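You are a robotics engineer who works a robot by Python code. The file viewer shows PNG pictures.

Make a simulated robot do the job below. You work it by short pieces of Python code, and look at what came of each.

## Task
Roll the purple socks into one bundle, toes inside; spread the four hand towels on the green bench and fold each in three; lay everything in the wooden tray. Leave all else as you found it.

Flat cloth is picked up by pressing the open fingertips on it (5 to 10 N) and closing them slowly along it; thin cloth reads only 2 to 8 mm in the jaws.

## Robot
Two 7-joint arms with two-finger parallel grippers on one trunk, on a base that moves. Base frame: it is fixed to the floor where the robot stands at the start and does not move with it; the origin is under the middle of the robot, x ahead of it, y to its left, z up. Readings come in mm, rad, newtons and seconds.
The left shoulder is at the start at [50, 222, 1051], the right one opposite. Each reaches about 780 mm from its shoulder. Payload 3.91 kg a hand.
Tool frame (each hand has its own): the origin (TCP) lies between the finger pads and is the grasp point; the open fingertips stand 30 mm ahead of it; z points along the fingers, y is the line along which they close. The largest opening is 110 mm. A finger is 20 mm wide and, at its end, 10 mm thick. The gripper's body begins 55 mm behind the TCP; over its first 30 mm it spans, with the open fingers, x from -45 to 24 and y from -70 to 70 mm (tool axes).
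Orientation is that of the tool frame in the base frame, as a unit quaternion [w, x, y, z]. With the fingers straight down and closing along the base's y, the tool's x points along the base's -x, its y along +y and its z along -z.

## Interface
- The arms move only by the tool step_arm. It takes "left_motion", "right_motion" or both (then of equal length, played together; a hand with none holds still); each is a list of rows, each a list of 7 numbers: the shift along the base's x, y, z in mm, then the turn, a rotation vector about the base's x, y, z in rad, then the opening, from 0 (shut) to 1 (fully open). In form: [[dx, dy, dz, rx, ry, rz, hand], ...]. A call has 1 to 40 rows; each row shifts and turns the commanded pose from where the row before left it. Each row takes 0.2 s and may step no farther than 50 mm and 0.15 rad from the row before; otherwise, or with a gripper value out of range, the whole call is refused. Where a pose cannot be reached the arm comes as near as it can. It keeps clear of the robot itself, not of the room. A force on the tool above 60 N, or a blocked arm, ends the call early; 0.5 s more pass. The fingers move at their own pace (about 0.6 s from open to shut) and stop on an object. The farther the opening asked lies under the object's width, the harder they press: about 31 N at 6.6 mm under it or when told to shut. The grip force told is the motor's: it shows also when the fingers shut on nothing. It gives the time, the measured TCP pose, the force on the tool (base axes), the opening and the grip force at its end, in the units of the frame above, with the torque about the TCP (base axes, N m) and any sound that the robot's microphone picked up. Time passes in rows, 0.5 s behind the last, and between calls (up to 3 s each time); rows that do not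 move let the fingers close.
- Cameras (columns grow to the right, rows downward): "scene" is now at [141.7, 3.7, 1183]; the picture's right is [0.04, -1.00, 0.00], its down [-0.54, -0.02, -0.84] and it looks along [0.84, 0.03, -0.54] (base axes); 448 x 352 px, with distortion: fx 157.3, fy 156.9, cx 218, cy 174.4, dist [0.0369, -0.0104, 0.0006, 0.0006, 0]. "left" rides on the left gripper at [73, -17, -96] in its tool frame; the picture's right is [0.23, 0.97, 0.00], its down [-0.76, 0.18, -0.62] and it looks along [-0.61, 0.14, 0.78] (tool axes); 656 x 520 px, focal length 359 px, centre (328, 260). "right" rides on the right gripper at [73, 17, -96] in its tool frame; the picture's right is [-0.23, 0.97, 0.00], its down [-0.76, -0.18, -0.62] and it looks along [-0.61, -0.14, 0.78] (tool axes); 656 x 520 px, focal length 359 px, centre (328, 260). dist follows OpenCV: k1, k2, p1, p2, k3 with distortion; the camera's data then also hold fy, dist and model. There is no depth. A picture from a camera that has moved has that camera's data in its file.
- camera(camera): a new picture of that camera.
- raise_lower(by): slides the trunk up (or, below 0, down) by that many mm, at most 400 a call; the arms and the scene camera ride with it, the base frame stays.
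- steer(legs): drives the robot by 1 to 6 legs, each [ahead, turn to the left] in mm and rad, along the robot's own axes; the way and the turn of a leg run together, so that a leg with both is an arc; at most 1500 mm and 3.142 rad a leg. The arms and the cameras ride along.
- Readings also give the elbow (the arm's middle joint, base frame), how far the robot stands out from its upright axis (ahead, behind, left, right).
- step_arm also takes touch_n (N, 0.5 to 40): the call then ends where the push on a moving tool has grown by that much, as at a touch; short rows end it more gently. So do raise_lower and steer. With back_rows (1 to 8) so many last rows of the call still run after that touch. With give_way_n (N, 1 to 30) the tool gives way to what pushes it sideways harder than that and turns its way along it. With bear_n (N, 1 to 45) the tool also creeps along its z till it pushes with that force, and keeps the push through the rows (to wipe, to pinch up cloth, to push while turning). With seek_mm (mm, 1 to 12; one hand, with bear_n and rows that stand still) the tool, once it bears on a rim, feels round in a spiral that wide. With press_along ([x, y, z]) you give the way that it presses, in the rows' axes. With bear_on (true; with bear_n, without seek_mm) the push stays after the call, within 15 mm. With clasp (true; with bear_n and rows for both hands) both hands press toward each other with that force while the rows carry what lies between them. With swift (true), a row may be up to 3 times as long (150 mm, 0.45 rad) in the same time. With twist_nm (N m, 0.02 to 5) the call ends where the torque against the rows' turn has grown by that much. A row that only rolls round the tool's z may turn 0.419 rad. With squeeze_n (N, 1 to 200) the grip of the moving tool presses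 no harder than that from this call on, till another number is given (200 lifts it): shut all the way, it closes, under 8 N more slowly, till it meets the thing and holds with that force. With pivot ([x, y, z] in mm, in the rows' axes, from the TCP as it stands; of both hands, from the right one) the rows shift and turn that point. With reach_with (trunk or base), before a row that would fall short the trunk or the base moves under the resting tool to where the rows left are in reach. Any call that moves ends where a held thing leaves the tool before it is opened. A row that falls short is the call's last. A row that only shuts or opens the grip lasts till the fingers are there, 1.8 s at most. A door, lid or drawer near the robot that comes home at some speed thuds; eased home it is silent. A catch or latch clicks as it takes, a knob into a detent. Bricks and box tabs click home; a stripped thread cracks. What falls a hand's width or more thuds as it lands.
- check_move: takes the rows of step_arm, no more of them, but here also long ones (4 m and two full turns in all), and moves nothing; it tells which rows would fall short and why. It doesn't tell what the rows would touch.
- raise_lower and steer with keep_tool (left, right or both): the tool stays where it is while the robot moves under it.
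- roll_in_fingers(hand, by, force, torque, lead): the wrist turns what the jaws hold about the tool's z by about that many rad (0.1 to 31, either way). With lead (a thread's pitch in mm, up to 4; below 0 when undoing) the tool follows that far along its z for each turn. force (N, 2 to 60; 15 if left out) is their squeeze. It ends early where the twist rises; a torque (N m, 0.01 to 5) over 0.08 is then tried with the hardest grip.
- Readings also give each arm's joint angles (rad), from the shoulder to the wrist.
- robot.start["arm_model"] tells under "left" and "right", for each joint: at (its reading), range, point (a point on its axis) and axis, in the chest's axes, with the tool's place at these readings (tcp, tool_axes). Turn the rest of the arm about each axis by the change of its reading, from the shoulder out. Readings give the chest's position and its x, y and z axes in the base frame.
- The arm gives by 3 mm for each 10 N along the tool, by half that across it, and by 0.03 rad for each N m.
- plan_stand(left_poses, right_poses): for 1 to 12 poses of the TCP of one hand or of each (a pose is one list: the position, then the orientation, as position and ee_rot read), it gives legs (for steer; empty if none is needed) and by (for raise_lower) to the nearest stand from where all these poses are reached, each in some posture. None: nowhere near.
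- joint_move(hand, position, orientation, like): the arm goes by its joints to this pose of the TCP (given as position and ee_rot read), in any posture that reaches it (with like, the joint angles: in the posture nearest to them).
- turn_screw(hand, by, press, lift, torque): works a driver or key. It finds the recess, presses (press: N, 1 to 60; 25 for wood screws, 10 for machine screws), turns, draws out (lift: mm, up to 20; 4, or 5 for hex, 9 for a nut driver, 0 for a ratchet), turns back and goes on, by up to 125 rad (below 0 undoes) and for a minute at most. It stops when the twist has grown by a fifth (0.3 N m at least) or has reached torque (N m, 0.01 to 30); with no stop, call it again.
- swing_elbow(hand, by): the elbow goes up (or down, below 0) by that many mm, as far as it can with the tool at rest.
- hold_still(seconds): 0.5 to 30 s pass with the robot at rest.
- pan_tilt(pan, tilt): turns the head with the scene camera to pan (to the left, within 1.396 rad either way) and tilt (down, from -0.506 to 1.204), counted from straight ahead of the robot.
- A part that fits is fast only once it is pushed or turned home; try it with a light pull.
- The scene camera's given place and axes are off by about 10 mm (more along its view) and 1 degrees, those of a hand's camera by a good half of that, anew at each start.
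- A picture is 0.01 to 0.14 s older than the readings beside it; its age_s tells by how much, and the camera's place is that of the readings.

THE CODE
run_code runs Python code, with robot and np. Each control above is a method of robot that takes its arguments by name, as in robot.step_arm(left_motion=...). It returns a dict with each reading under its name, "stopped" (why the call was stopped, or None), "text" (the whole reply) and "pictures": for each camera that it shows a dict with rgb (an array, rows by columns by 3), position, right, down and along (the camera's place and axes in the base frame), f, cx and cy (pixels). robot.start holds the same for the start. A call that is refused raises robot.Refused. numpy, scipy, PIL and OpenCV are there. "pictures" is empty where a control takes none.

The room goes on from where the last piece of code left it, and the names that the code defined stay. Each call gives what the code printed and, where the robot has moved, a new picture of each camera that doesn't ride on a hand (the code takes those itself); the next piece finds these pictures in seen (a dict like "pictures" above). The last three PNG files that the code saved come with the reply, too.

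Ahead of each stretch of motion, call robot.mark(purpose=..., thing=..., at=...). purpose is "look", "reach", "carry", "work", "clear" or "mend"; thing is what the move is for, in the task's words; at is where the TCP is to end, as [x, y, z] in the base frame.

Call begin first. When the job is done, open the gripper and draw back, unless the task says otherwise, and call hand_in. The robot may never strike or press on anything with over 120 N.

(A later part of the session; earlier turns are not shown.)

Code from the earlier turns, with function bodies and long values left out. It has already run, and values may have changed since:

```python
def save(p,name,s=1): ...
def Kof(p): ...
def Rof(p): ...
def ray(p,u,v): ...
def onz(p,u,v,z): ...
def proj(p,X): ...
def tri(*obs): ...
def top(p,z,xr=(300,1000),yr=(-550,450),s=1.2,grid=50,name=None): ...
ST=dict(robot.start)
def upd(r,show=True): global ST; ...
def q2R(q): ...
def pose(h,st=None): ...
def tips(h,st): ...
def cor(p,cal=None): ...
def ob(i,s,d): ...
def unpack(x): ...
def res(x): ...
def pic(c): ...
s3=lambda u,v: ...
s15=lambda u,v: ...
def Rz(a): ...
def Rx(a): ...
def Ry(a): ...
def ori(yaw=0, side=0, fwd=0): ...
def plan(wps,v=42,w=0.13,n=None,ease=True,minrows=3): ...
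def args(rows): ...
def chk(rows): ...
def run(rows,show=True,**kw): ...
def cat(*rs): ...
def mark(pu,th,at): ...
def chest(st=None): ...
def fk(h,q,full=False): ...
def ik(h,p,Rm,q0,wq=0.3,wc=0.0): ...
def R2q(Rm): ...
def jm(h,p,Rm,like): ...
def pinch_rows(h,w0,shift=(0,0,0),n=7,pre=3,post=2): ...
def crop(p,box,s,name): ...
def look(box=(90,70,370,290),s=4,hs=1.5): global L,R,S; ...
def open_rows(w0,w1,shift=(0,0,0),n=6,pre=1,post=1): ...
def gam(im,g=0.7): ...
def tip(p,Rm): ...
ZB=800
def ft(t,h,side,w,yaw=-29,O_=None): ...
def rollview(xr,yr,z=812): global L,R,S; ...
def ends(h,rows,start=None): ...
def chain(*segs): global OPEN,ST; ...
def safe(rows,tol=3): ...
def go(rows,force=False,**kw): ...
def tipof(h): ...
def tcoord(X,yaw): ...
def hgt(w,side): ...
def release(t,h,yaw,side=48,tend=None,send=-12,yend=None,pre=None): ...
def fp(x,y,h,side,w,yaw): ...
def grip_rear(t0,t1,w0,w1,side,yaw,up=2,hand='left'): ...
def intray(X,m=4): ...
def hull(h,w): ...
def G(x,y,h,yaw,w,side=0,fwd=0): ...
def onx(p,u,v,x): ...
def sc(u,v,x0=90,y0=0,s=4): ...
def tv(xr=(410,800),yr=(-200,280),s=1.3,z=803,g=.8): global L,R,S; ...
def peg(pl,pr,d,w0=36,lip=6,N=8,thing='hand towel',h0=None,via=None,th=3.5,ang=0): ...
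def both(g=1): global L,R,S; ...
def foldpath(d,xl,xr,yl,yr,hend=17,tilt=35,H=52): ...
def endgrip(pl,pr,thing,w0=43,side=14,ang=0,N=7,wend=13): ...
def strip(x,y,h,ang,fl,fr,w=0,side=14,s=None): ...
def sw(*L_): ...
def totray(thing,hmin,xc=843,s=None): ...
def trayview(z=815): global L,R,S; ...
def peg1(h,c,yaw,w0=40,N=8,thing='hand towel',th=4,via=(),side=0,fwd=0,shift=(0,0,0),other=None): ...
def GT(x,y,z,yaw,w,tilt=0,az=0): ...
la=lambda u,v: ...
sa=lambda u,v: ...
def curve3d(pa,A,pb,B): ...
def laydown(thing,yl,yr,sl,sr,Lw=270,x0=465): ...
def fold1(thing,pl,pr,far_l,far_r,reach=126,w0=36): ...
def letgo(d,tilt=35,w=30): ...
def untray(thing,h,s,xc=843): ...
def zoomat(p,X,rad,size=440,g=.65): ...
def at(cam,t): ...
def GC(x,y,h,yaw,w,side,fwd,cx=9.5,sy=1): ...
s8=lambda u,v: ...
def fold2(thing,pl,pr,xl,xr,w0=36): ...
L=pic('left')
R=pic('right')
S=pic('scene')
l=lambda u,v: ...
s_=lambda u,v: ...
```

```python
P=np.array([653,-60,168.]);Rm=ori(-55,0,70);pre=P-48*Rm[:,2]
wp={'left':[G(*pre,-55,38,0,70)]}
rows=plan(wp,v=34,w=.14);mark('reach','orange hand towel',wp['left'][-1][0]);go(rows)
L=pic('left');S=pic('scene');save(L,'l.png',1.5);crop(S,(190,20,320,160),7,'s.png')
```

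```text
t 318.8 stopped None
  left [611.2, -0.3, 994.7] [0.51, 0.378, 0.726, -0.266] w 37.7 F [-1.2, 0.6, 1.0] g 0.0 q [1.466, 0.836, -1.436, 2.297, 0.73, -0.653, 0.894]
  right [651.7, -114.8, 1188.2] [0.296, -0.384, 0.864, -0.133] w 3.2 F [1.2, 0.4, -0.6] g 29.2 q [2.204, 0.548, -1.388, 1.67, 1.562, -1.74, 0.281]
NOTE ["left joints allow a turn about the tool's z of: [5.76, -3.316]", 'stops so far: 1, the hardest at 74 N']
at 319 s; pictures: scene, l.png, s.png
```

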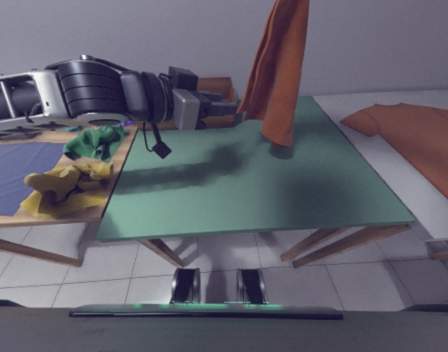

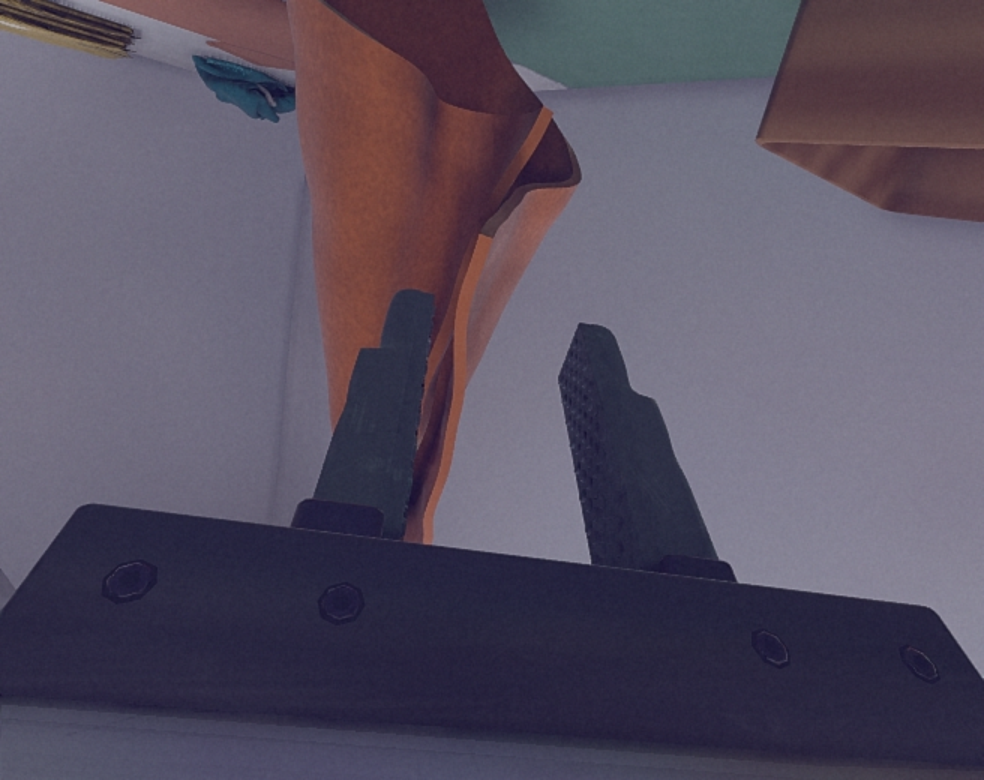

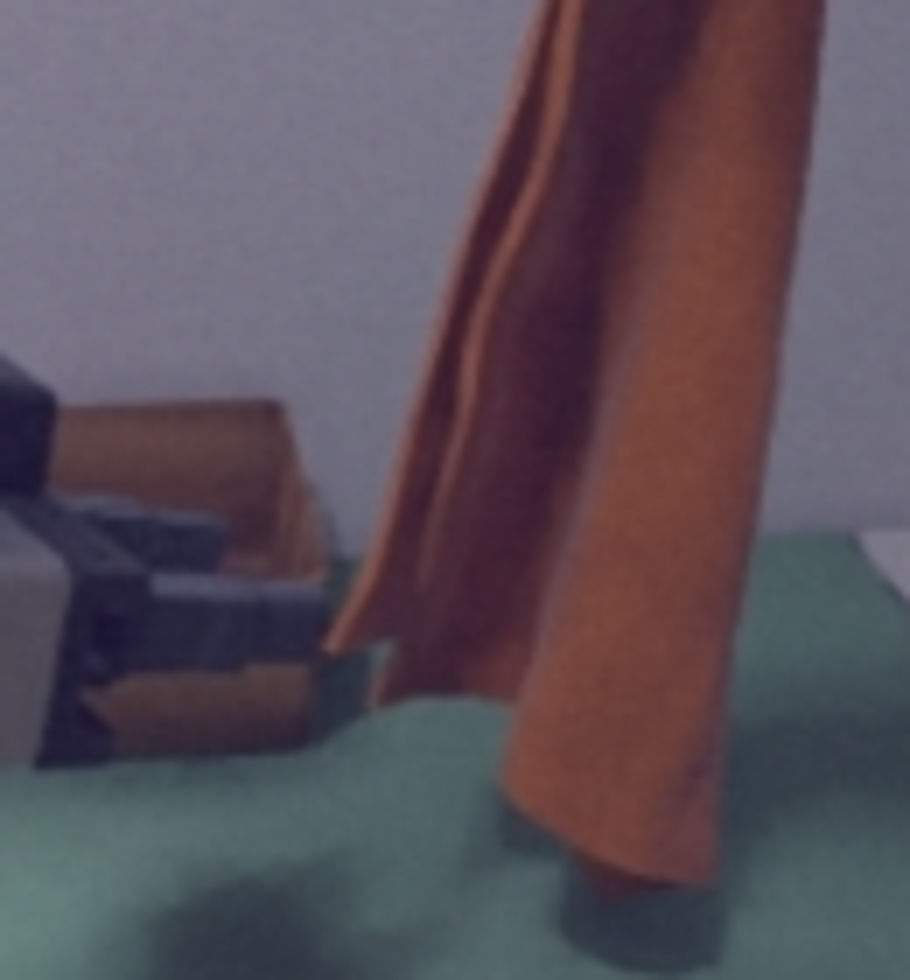

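```python
s_=lambda u,v:sc(u,v,190,20,7)
A=tri((L,*s15(485,236)),(S,*s_(326,653)));print(A)
pts=[A[0]]+[x[0] for x in curve3d(L,[s15(472,275),s15(462,320),s15(460,370),s15(455,420)],S,[s_(326,653),s_(368,572),s_(403,460),s_(440,340),s_(484,200)])]
pts+=[x[0] for x in curve3d(L,[s15(505,210),s15(525,188)],S,[s_(326,653),s_(396,639),s_(470,630)])]
pts+=[x[0] for x in curve3d(L,[s15(547,112),s15(520,160),s15(495,200),s15(450,330)],S,[s_(372,708),s_(408,635),s_(436,510),s_(463,400),s_(488,290)])]
for q in pts: print(q, ((q-(P+[0,0,ZB]))@Rm).round(1))
```

```text
(array([633.8, -44.6, 960.3]), [0.7, 0.7])
[633.8 -44.6 960.3] [ 15.3  -6.9 -19.6]
[634.5 -48.8 971.9] [  3.1  -8.7 -19.9]
[640.1 -56.2 988.1] [-15.3  -8.4 -16.8]
[ 648.4  -62.2 1008.1] [-37.4  -5.  -14.5]
[ 656.4  -68.6 1031.6] [-62.8  -2.1 -13.3]
[654.8 -63.  951.4] [14.4 -0.2  9. ]
[672.7 -75.  942.3] [16.1  7.5 31. ]
[667.8 -66.9 917.8] [42.3  8.2 30.5]
[663.3 -70.4 934.3] [26.7  2.5 25.1]
[658.1 -73.1 948.9] [13.3 -3.3 19.4]
[650.5 -75.  996.9] [-30.9 -10.7   0.3]
at 319 s; pictures: none, as the robot has not moved
```

```python
P2=P-4*Rm[:,1]-1*Rm[:,2]
a={'left':[G(*P2,-55,36,0,70)]};b={'left':[G(*P2,-55,0,0,70)]}
mark('reach','orange hand towel',a['left'][-1][0])
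rows=chain((a,dict(n=4,ease=False)),(b,dict(n=3,ease=False)));rows['left']=np.vstack([rows['left'],np.zeros((1,7))])
go(rows)
L=pic('left');S=pic('scene');save(L,'l.png',1.5);crop(S,(190,20,320,160),7,'s.png')
```

```text
t 321.3 stopped None
  left [632.4, -37.9, 978.2] [0.51, 0.376, 0.727, -0.264] w 2.8 F [-2.1, 1.1, 1.1] g 31.2 q [1.405, 0.675, -1.435, 2.171, 0.634, -0.686, 0.92]
  right [651.7, -115.0, 1188.1] [0.296, -0.383, 0.865, -0.133] w 3.2 F [1.6, 0.1, -0.2] g 28.5 q [2.204, 0.548, -1.388, 1.67, 1.562, -1.74, 0.281]
NOTE ["left joints allow a turn about the tool's z of: [5.76, -3.142]", 'stops so far: 1, the hardest at 74 N']
at 321 s; pictures: scene, l.png, s.png
```

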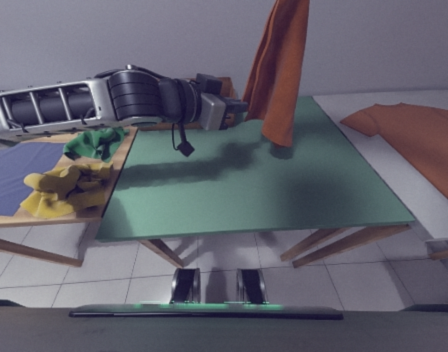

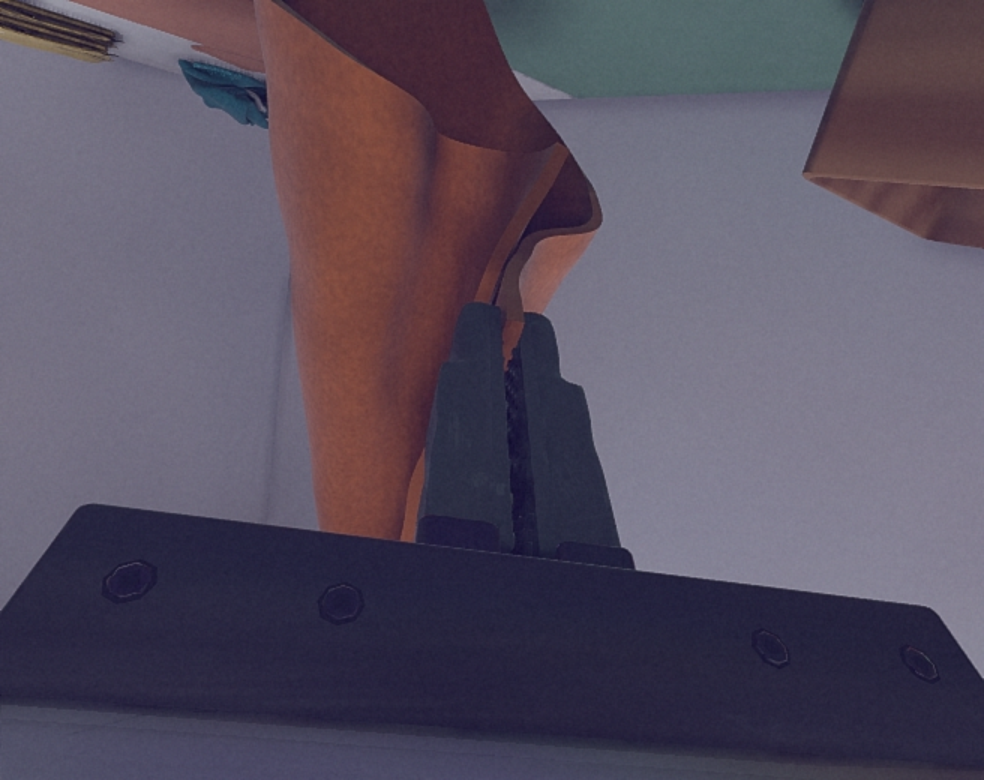

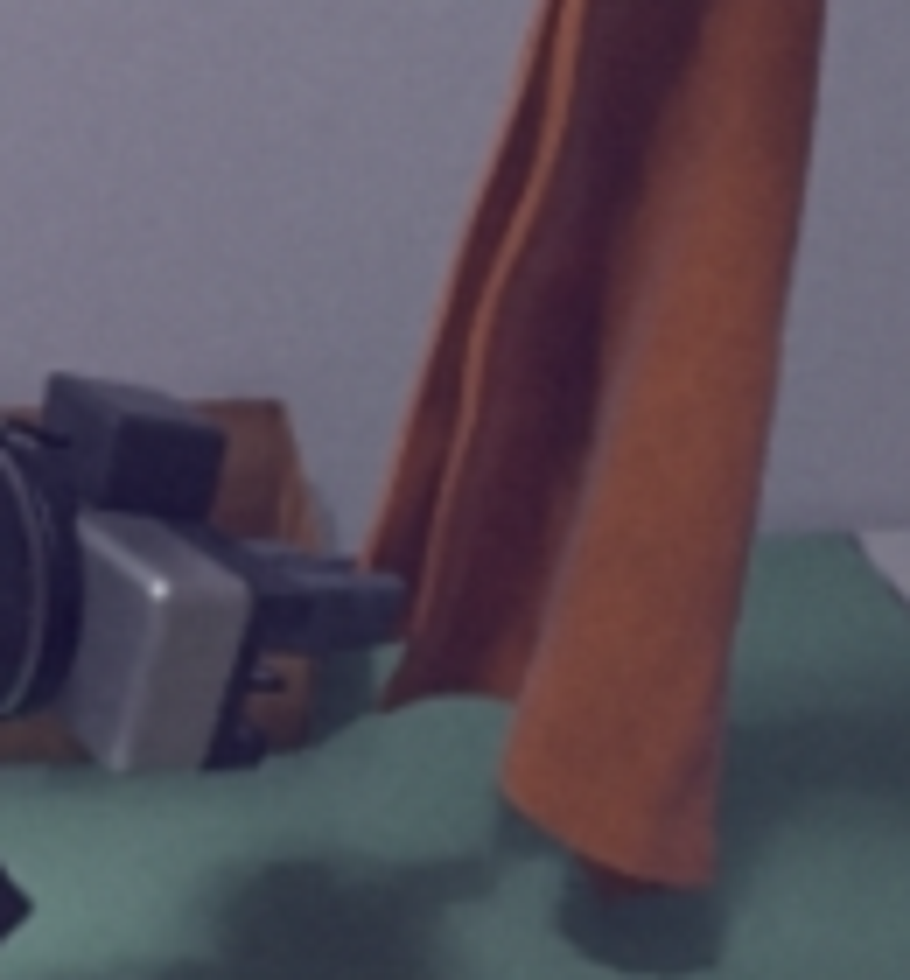

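```python
wp={'left':[G(660,10,200,-70,0,10,50),G(685,95,262,-85,0,22,22),G(700,146,305,-90,0,28,0)],
    'right':[GT(680,-105,1150,95,0,35,0),GT(692,-75,1125,140,0,31,0),GT(700,-50,1105,180,0,28,0)]}
rows=plan(wp,v=30,w=.14)
E={h:ends(h,rows[h]) for h in rows}
print([int(np.linalg.norm((a[0]+30*a[1][:,2])-(b[0]+30*b[1][:,2]))) for a,b in zip(E['left'],E['right'])])
mark('work','orange hand towel',wp['left'][-1][0]);go(rows)
both(.8);crop(S,(110,0,340,190),4,'s.png')
```

```text
[204, 203, 200, 197, 195, 192, 190, 187, 184, 181, 180, 180, 181, 183, 186, 189, 192, 194, 196]
t 325.8 stopped None
  left [686.8, 146.4, 1132.6] [0.168, 0.685, 0.688, 0.17] w 2.8 F [-1.6, -1.0, 0.3] g 31.4 q [2.239, 0.602, -1.658, 1.585, 1.719, -1.59, -0.588]
  right [686.5, -50.2, 1132.0] [-0.003, 0.971, 0.001, 0.24] w 3.2 F [0.9, 0.5, 0.1] g 28.2 q [2.079, 0.325, -1.435, 1.447, 1.578, -1.71, -2.019]
NOTE ["left joints allow a turn about the tool's z of: [2.269, -3.665]", "right joints allow a turn about the tool's z of: [5.061, -0.873]", 'stops so far: 1, the hardest at 74 N']
at 326 s; pictures: scene, b.png, s.png
```

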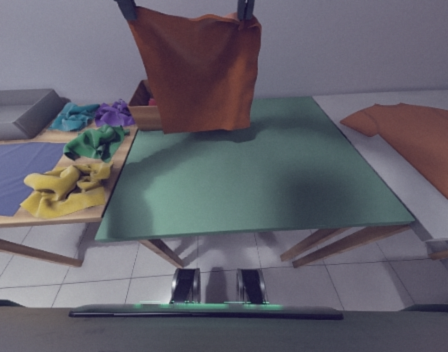

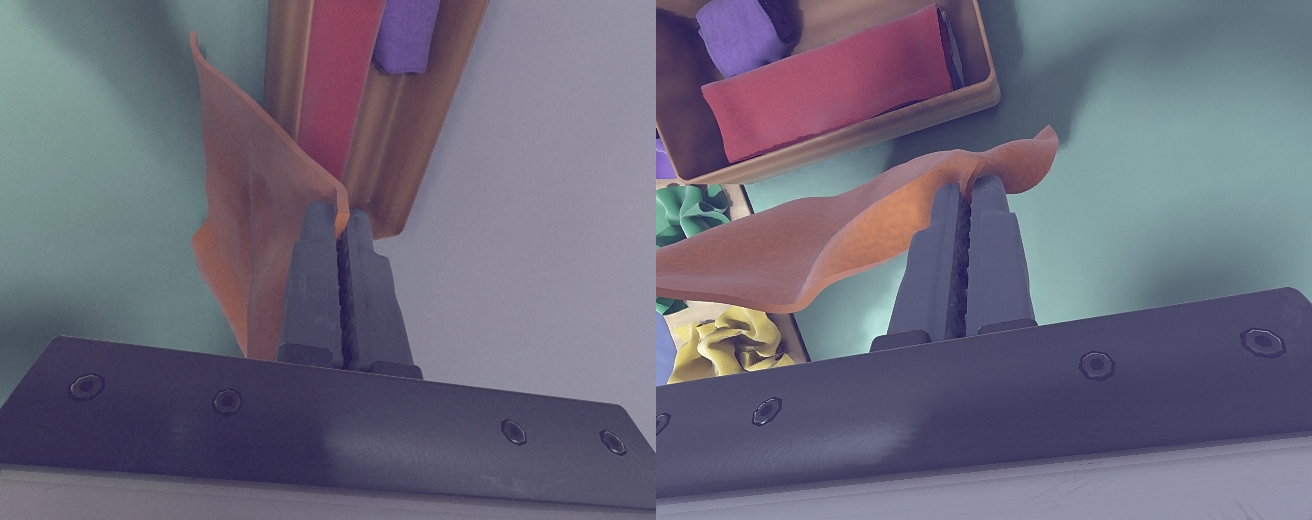

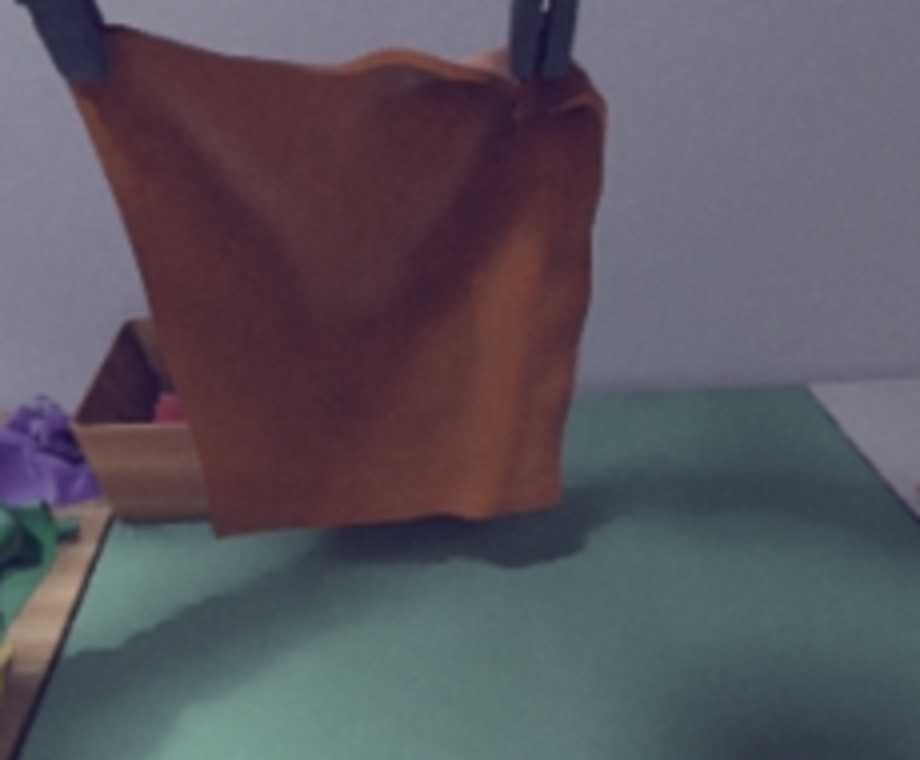

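```python
L=pic('left');R=pic('right');S=pic('scene')
both(.8);crop(S,(110,0,340,190),4,'s.png')
s_=lambda u,v:sc(u,v,110,0,4)
print(tri((L,192,33),(S,*s_(218,535))),tri((R,392,125),(S,*s_(560,503))))
print(curve3d(R,[(20,283),(70,300),(120,310),(150,305),(190,275),(240,255)],S,[s_(110,28),s_(220,58),s_(335,70),s_(390,52),s_(450,66),s_(512,82)]))
```

```text
(array([701.8, 162.8, 851.9]), [1.0, 1.0]) (array([ 753.5, -103.9,  843.1]), [1.9, 1.9])
[(array([ 689.3,   86.4, 1107.8]), [0.1, 0.1]), (array([ 677.8,   66.3, 1107.6]), [0.3, 0.3]), (array([ 669.6,   44.3, 1107.5]), [0.2, 0.2]), (array([ 669.4,   30.7, 1107.3]), [0.1, 0.1]), (array([ 679. ,    8.5, 1109.3]), [0.2, 0.2]), (array([ 682.5,  -12.7, 1105.3]), [0.1, 0.1])]
at 328 s; pictures: b.png, s.png
```

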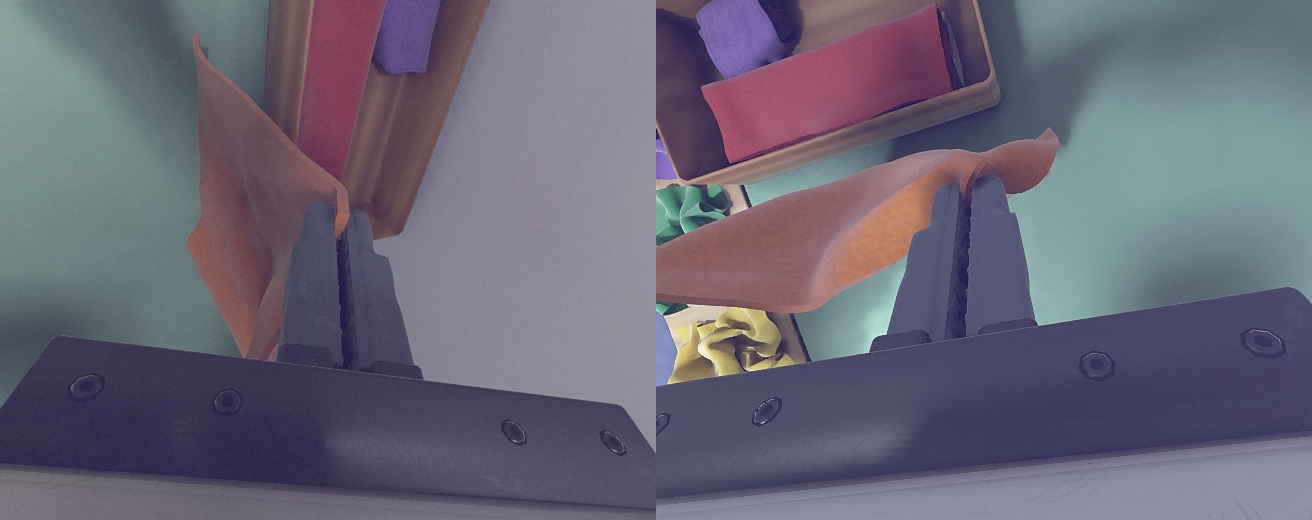

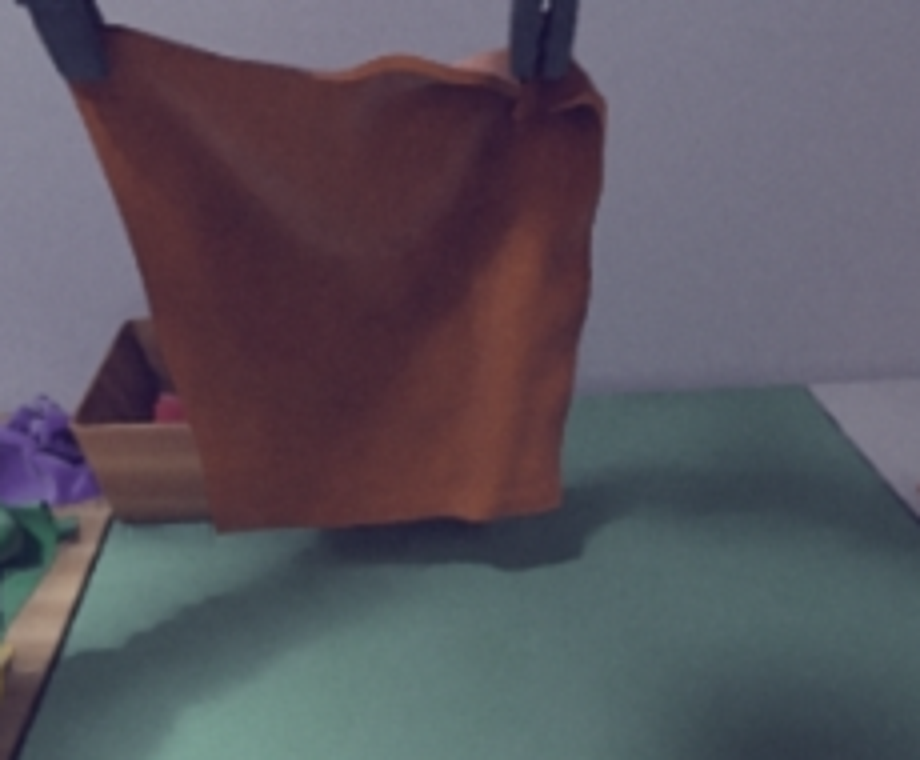

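```python
yl,yr=155,-48
wp={'left':[G(746,yl,280,-90,0,28),G(619,yl,150,-90,0,18),G(506,yl,38,-90,0,0),G(479,yl,24,-90,0,-8),G(479,yl,12,-90,0,-10)],
    'right':[G(728,yr,288,180,0,0,-24),G(608,yr,152,180,0,0,-14),G(497,yr,36,180,0,0,-4),G(471,yr,18,180,0,0,0),G(470,yr,7,180,0,0,0)]}
mark('work','orange hand towel',wp['left'][-1][0]);go(plan(wp,v=32,w=.13))
both(.75);crop(S,(110,60,340,260),4,'s.png')
```

```text
t 331.5 stopped None
  left [483.4, 155.0, 841.1] [-0.06, 0.706, 0.703, -0.06] w 2.8 F [0.1, 0.4, 0.4] g 30.3 q [1.81, 0.827, -1.936, 2.274, 1.747, -1.354, -0.195]
  right [469.5, -47.4, 837.4] [0.004, 1.0, 0.0, -0.001] w 3.2 F [-0.7, -0.9, 1.1] g 28.6 q [1.609, 0.426, -1.71, 2.244, 1.524, -1.459, -1.325]
NOTE ["left joints allow a turn about the tool's z of: [2.793, -3.316]", "right joints allow a turn about the tool's z of: [4.363, -1.571]", 'stops so far: 1, the hardest at 74 N']
at 332 s; pictures: scene, b.png, s.png
```

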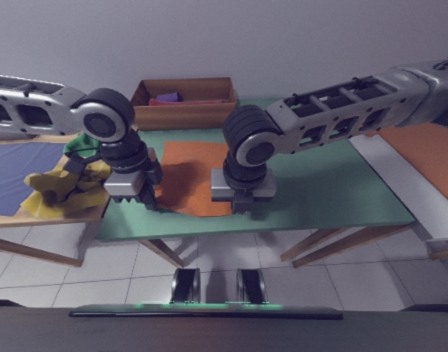

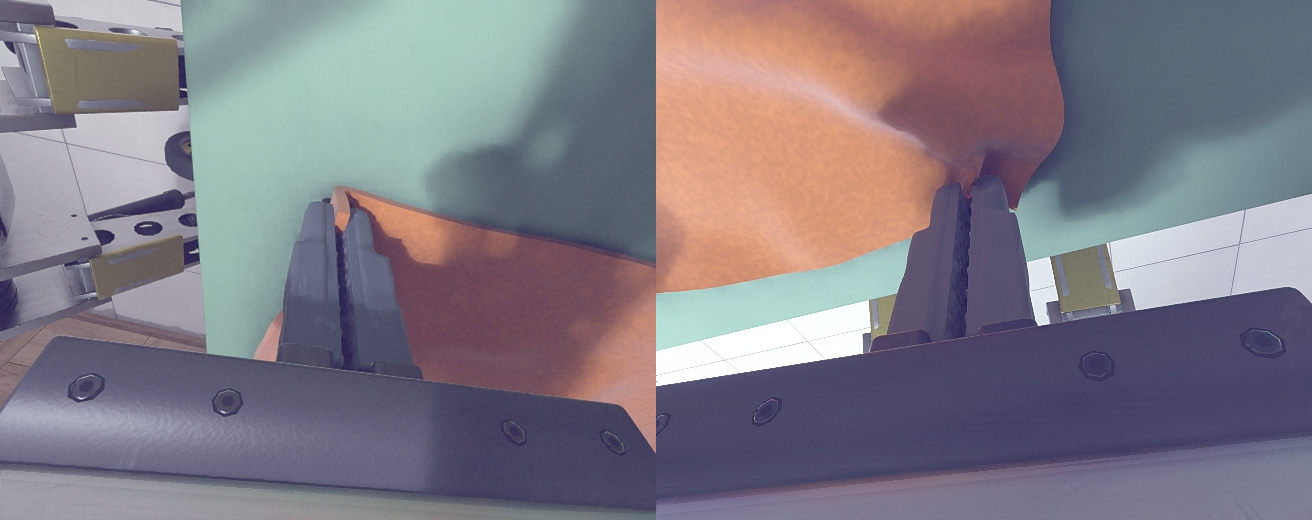

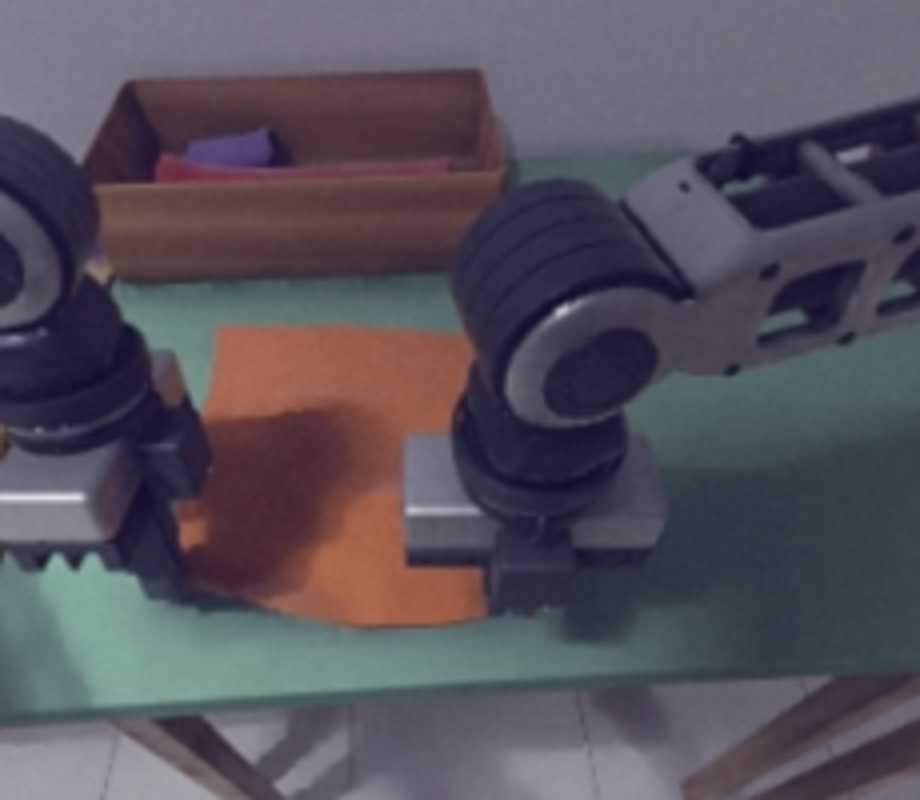

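```python
a={'left':[G(469,yl,16,-90,36,-10)],'right':[G(470,yr-18,7,180,40,0,0)]}
b={'left':[G(476,yl,42,-90,38,-5),G(490,yl,60,-90,38,0)],'right':[G(472,yr-21,38,172,40,0,0),G(490,-80,60,90,38,0)]}
mark('clear','orange hand towel',b['left'][-1][0]);go(chain((a,dict(n=3,ease=False)),(b,dict(v=26,w=.14))),show=False)
tv(g=.7)
```

```text
NOTE ["left joints allow a turn about the tool's z of: [2.793, -3.142]", "right joints allow a turn about the tool's z of: [2.967, -2.967]", 'stops so far: 1, the hardest at 74 N']
at 335 s; pictures: scene, s.png, a.png
```

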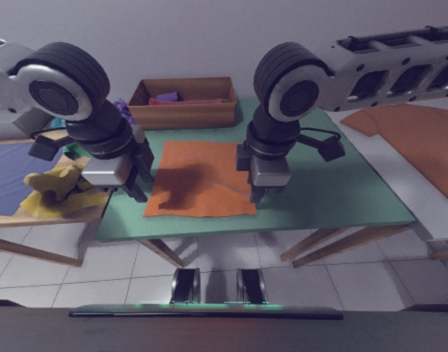

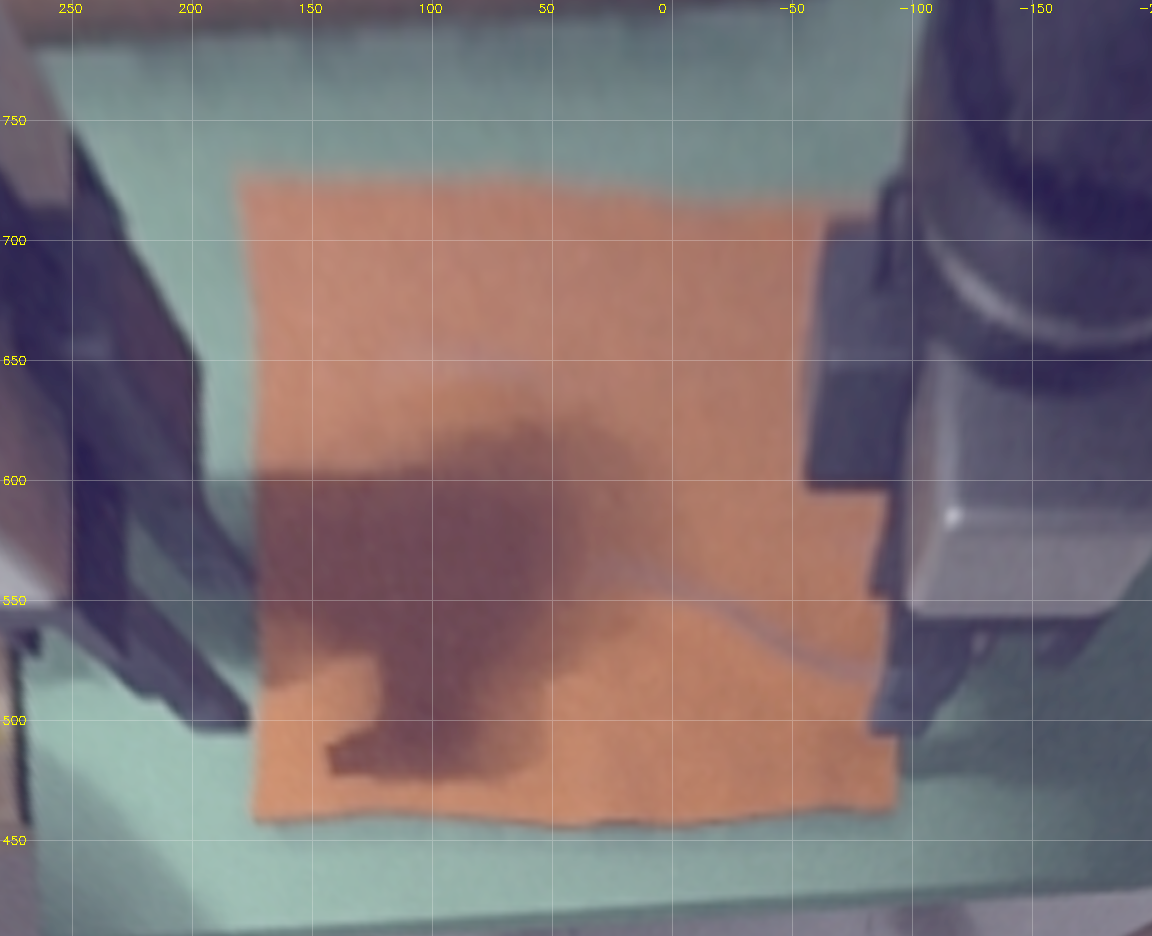

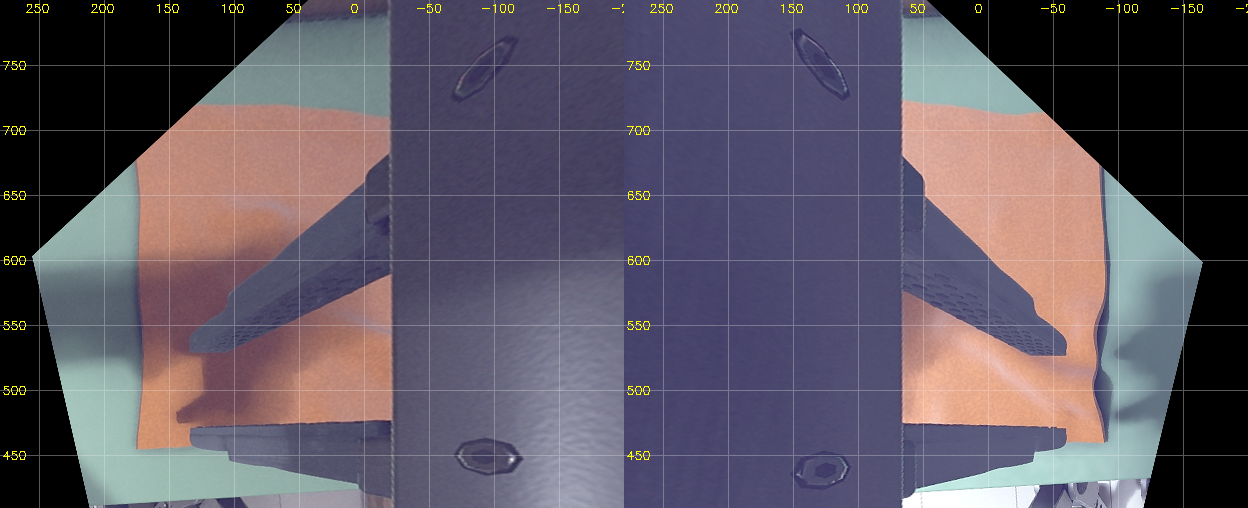

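```python
ok=fold1('orange hand towel',(456,157),(460,-74),(722,162),(713,-70),reach=128);print(ok)
```

```text
NOTE ["left joints allow a turn about the tool's z of: [2.967, -2.967]", "right joints allow a turn about the tool's z of: [2.793, -3.142]", 'stops so far: 1, the hardest at 74 N']
t 338.6 stopped None
  left [493.7, 156.6, 832.9] [-0.001, 0.707, 0.707, 0.002] w 6.4 F [-2.4, 0.8, 8.2] g 6.1 q [1.813, 0.843, -1.958, 2.353, 1.541, -1.318, -0.086]
  right [497.8, -73.6, 833.7] [-0.001, 0.708, -0.706, 0.001] w 7.8 F [-1.9, 0.0, 6.7] g 7.0 q [1.637, 0.538, -1.749, 2.213, 1.529, -1.421, 0.096]
NOTE ["left joints allow a turn about the tool's z of: [2.793, -2.967]", "right joints allow a turn about the tool's z of: [2.967, -2.967]", 'stops so far: 1, the hardest at 74 N']
t 340.9 stopped None
  left [601.6, 158.4, 838.6] [-0.211, 0.674, 0.675, -0.213] w 3.7 F [2.3, 1.3, 1.3] g 31.4 q [1.637, 0.524, -1.883, 1.386, 2.131, -1.724, -0.754]
  right [605.9, -75.4, 839.0] [-0.215, -0.674, 0.675, 0.211] w 3.9 F [-1.4, -0.8, -0.5] g 31.2 q [1.51, 0.302, -1.684, 1.239, 2.051, -1.796, -0.609]
NOTE ["left joints allow a turn about the tool's z of: [2.269, -4.014]", "right joints allow a turn about the tool's z of: [4.014, -2.443]", 'stops so far: 1, the hardest at 74 N']
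NOTE ["left joints allow a turn about the tool's z of: [2.269, -3.84]", "right joints allow a turn about the tool's z of: [3.491, -2.443]", 'stops so far: 1, the hardest at 74 N']
True
at 344 s; pictures: scene, b.png, s.png, a.png
```

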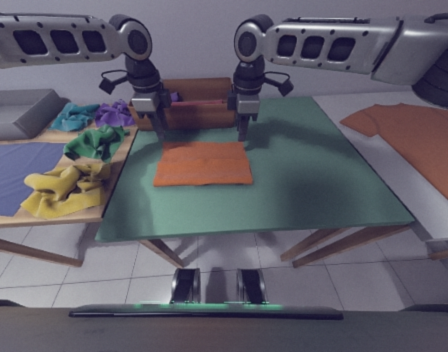

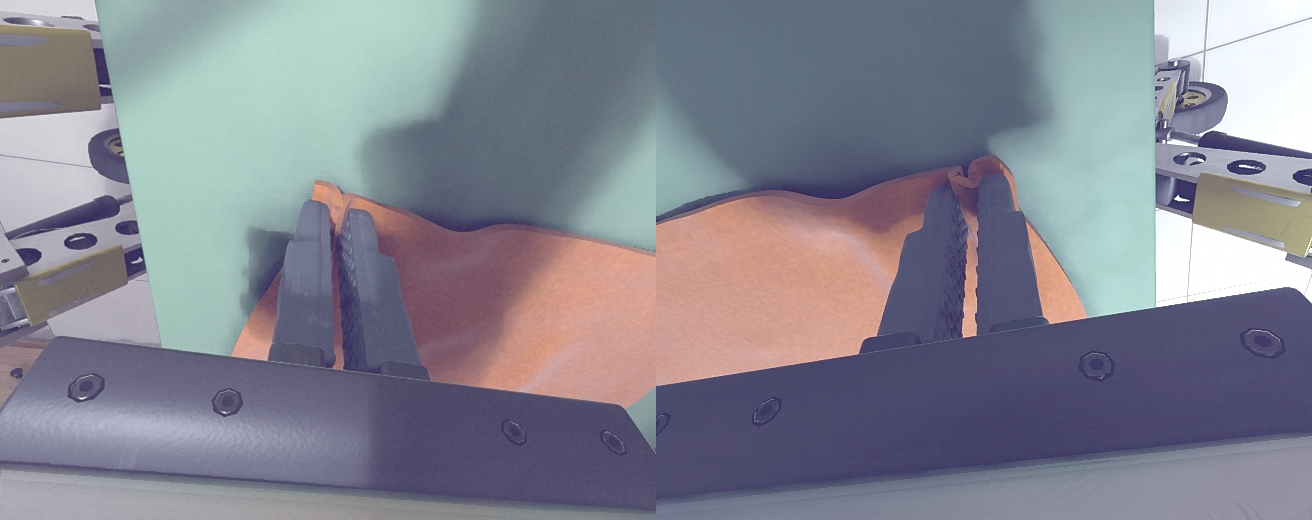

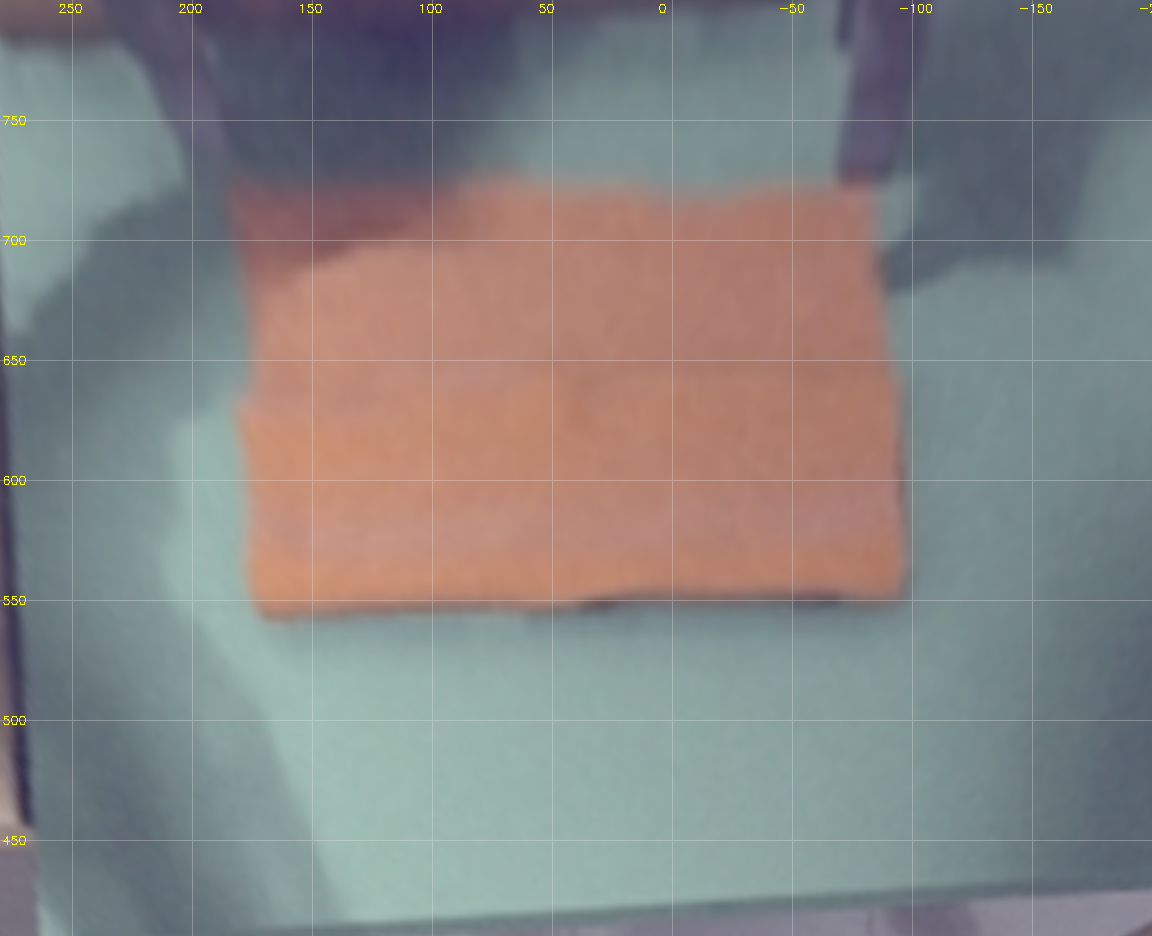

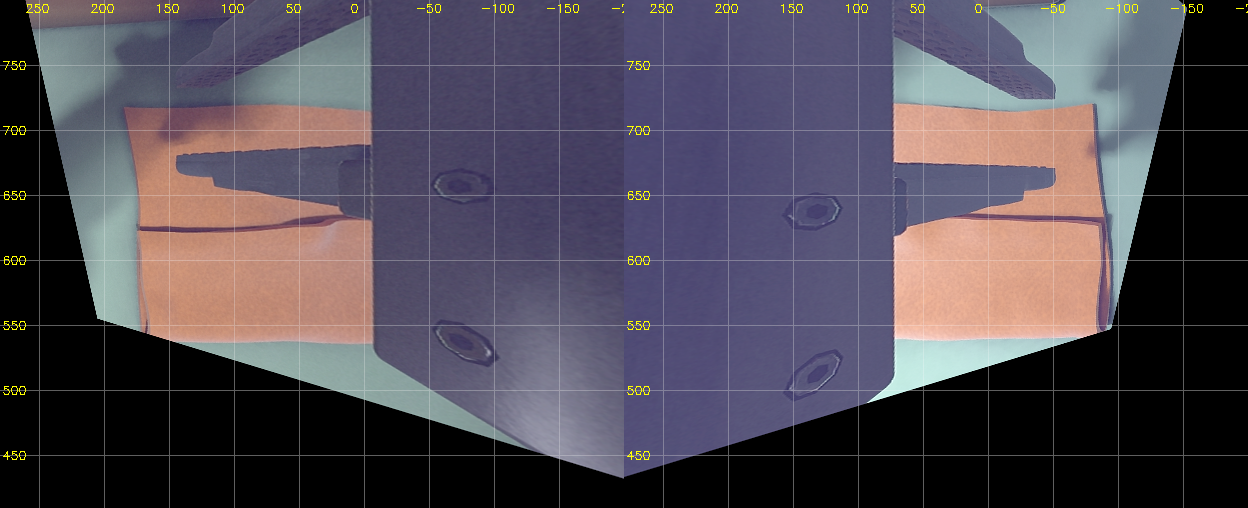

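```python
thing='orange hand towel'
pl,pr,xl,xr=(717,165),(719,-66),584,588
peg(pl,pr,-1,thing=thing,w0=36);both(.7)
assert min(ST['left_width'],ST['right_width'])>=2
f=foldpath(-1,xl,xr,157,-74,hend=22,H=54,tilt=33)
mark('work',thing,f['left'][-1][0]);go(plan(f,v=20,w=.14))
assert min(ST['left_width'],ST['right_width'])>=1.5
a,b=letgo(-1)
b['left']+=[G(xl-12,158,68,-45,43,0),G(xl+1,156,48,0,43,-14)];b['right']+=[G(xr-12,-76,68,45,43,0),G(xr+2,-76,48,0,43,14)]
mark('reach',thing,b['left'][-1][0]);go(chain((a,dict(n=2,ease=False)),(b,dict(v=26,w=.14))),show=False)
tv(z=808,g=.65)
```

```text
NOTE ["left joints allow a turn about the tool's z of: [2.269, -3.84]", "right joints allow a turn about the tool's z of: [3.491, -2.443]", 'stops so far: 1, the hardest at 74 N']
t 347.2 stopped None
  left [679.2, 164.5, 832.9] [0.003, 0.706, 0.708, 0.001] w 6.7 F [3.4, 0.0, 7.8] g 8.2 q [1.749, 0.611, -1.929, 1.58, 1.717, -1.312, -0.642]
  right [679.9, -65.9, 833.3] [-0.002, 0.708, -0.707, 0.0] w 6.4 F [1.9, -0.2, 6.7] g 6.4 q [1.604, 0.356, -1.719, 1.442, 1.618, -1.435, -0.494]
NOTE ["left joints allow a turn about the tool's z of: [2.269, -3.665]", "right joints allow a turn about the tool's z of: [3.491, -2.443]", 'stops so far: 1, the hardest at 74 N']
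t 349.4 stopped None
  left [565.9, 157.2, 843.4] [0.198, 0.678, 0.68, 0.199] w 5.8 F [-0.5, -1.1, 1.9] g 4.5 q [1.822, 0.833, -2.065, 2.452, 0.85, -1.316, 0.206]
  right [571.4, -74.3, 842.9] [0.198, -0.676, 0.68, -0.201] w 5.5 F [0.3, 1.0, 0.3] g 4.0 q [1.684, 0.496, -1.885, 2.297, 0.916, -1.478, 0.33]
NOTE ["left joints allow a turn about the tool's z of: [3.491, -3.665]", "right joints allow a turn about the tool's z of: [3.316, -3.84]", 'stops so far: 1, the hardest at 74 N']
NOTE ["left joints allow a turn about the tool's z of: [4.014, -2.094]", "right joints allow a turn about the tool's z of: [1.745, -4.189]", 'stops so far: 1, the hardest at 74 N']
at 353 s; pictures: scene, b.png, s.png, a.png
```

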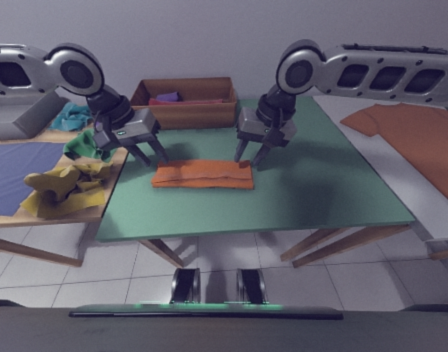

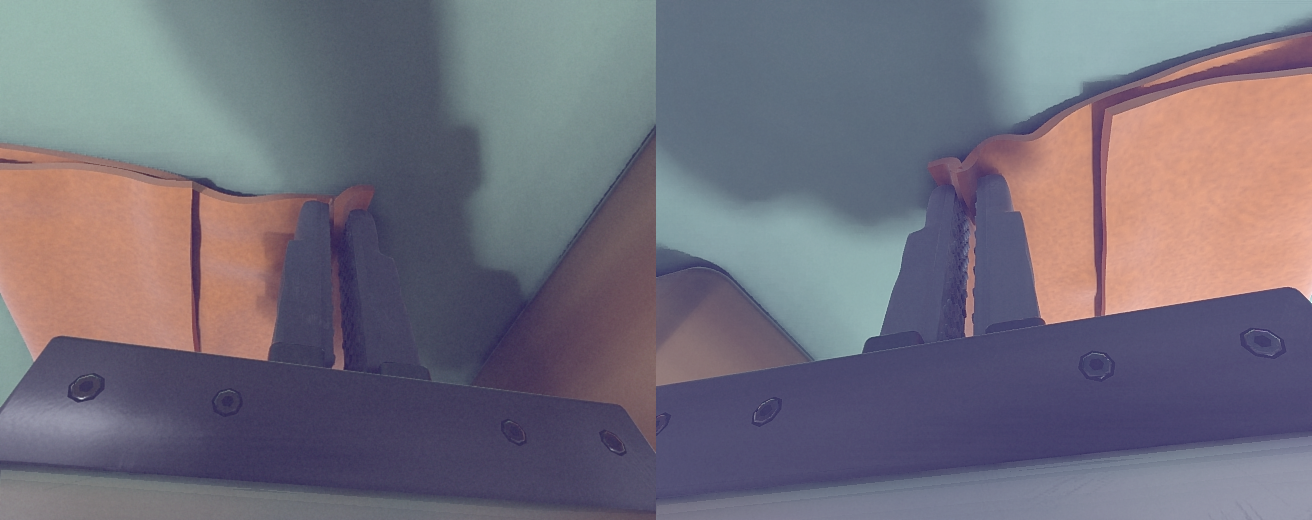

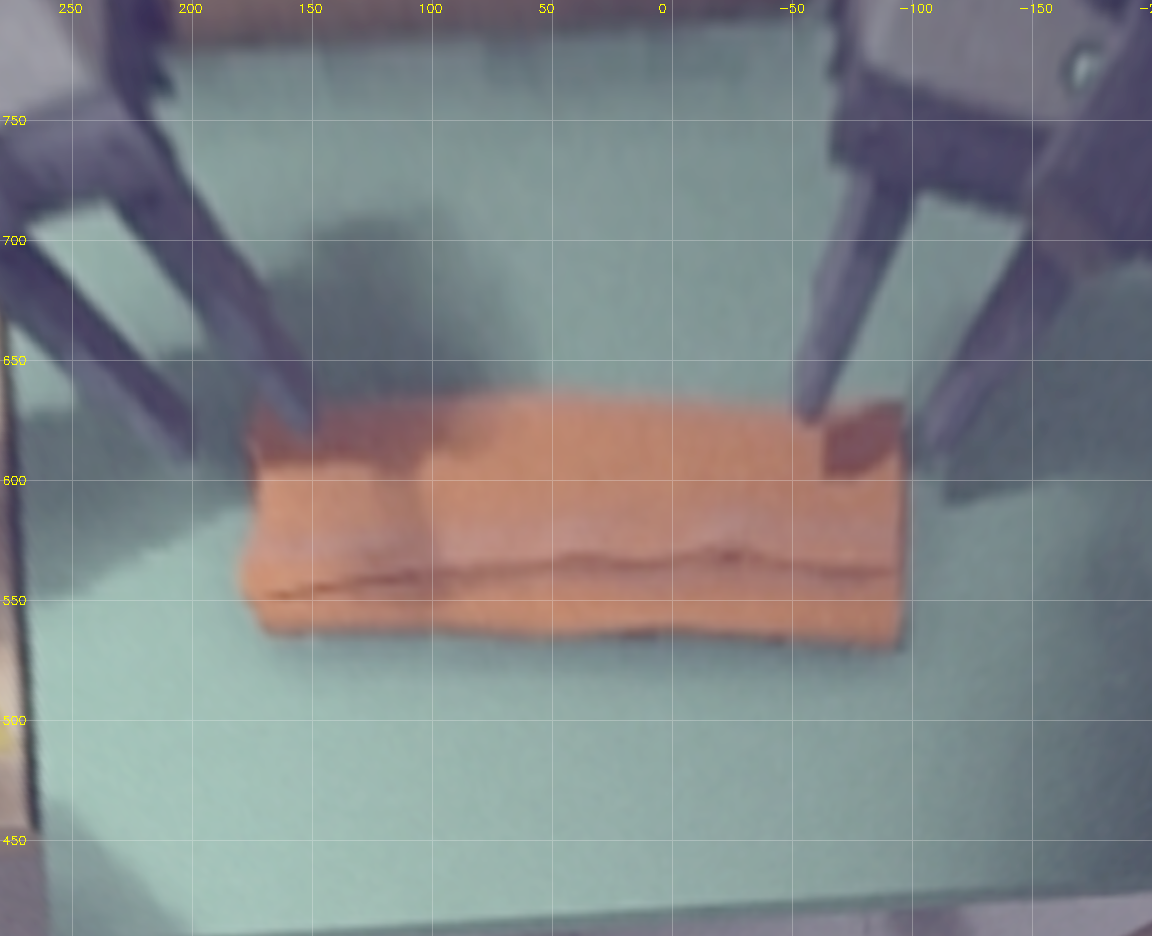

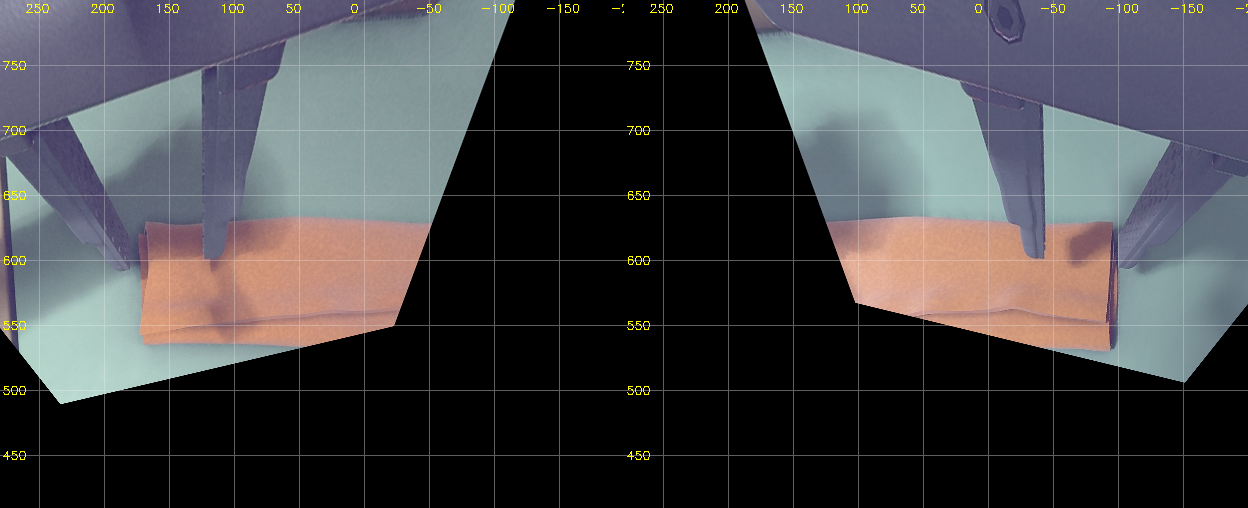

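```python
endgrip((583,171),(583,-98),'orange hand towel')
print(ST['left_width'],ST['right_width']);both(.7)
```

```text
NOTE ["left joints allow a turn about the tool's z of: [4.014, -1.92]", "right joints allow a turn about the tool's z of: [1.745, -4.189]", 'stops so far: 1, the hardest at 74 N']
t 356.3 stopped None
  left [582.6, 143.8, 837.3] [0.002, 0.0, 0.993, -0.12] w 9.2 F [-0.3, 2.5, 6.2] g 31.7 q [1.791, 0.859, -1.946, 2.03, 1.717, -1.103, 1.103]
  right [583.3, -71.6, 839.1] [0.004, 0.001, 0.992, 0.123] w 8.5 F [0.4, -1.3, 7.2] g 30.7 q [1.56, 0.66, -1.662, 1.967, 1.585, -1.246, 1.299]
NOTE ["left joints allow a turn about the tool's z of: [4.014, -1.92]", "right joints allow a turn about the tool's z of: [1.571, -4.189]", 'stops so far: 1, the hardest at 74 N']
9.2 8.5
at 356 s; pictures: scene, b.png
```

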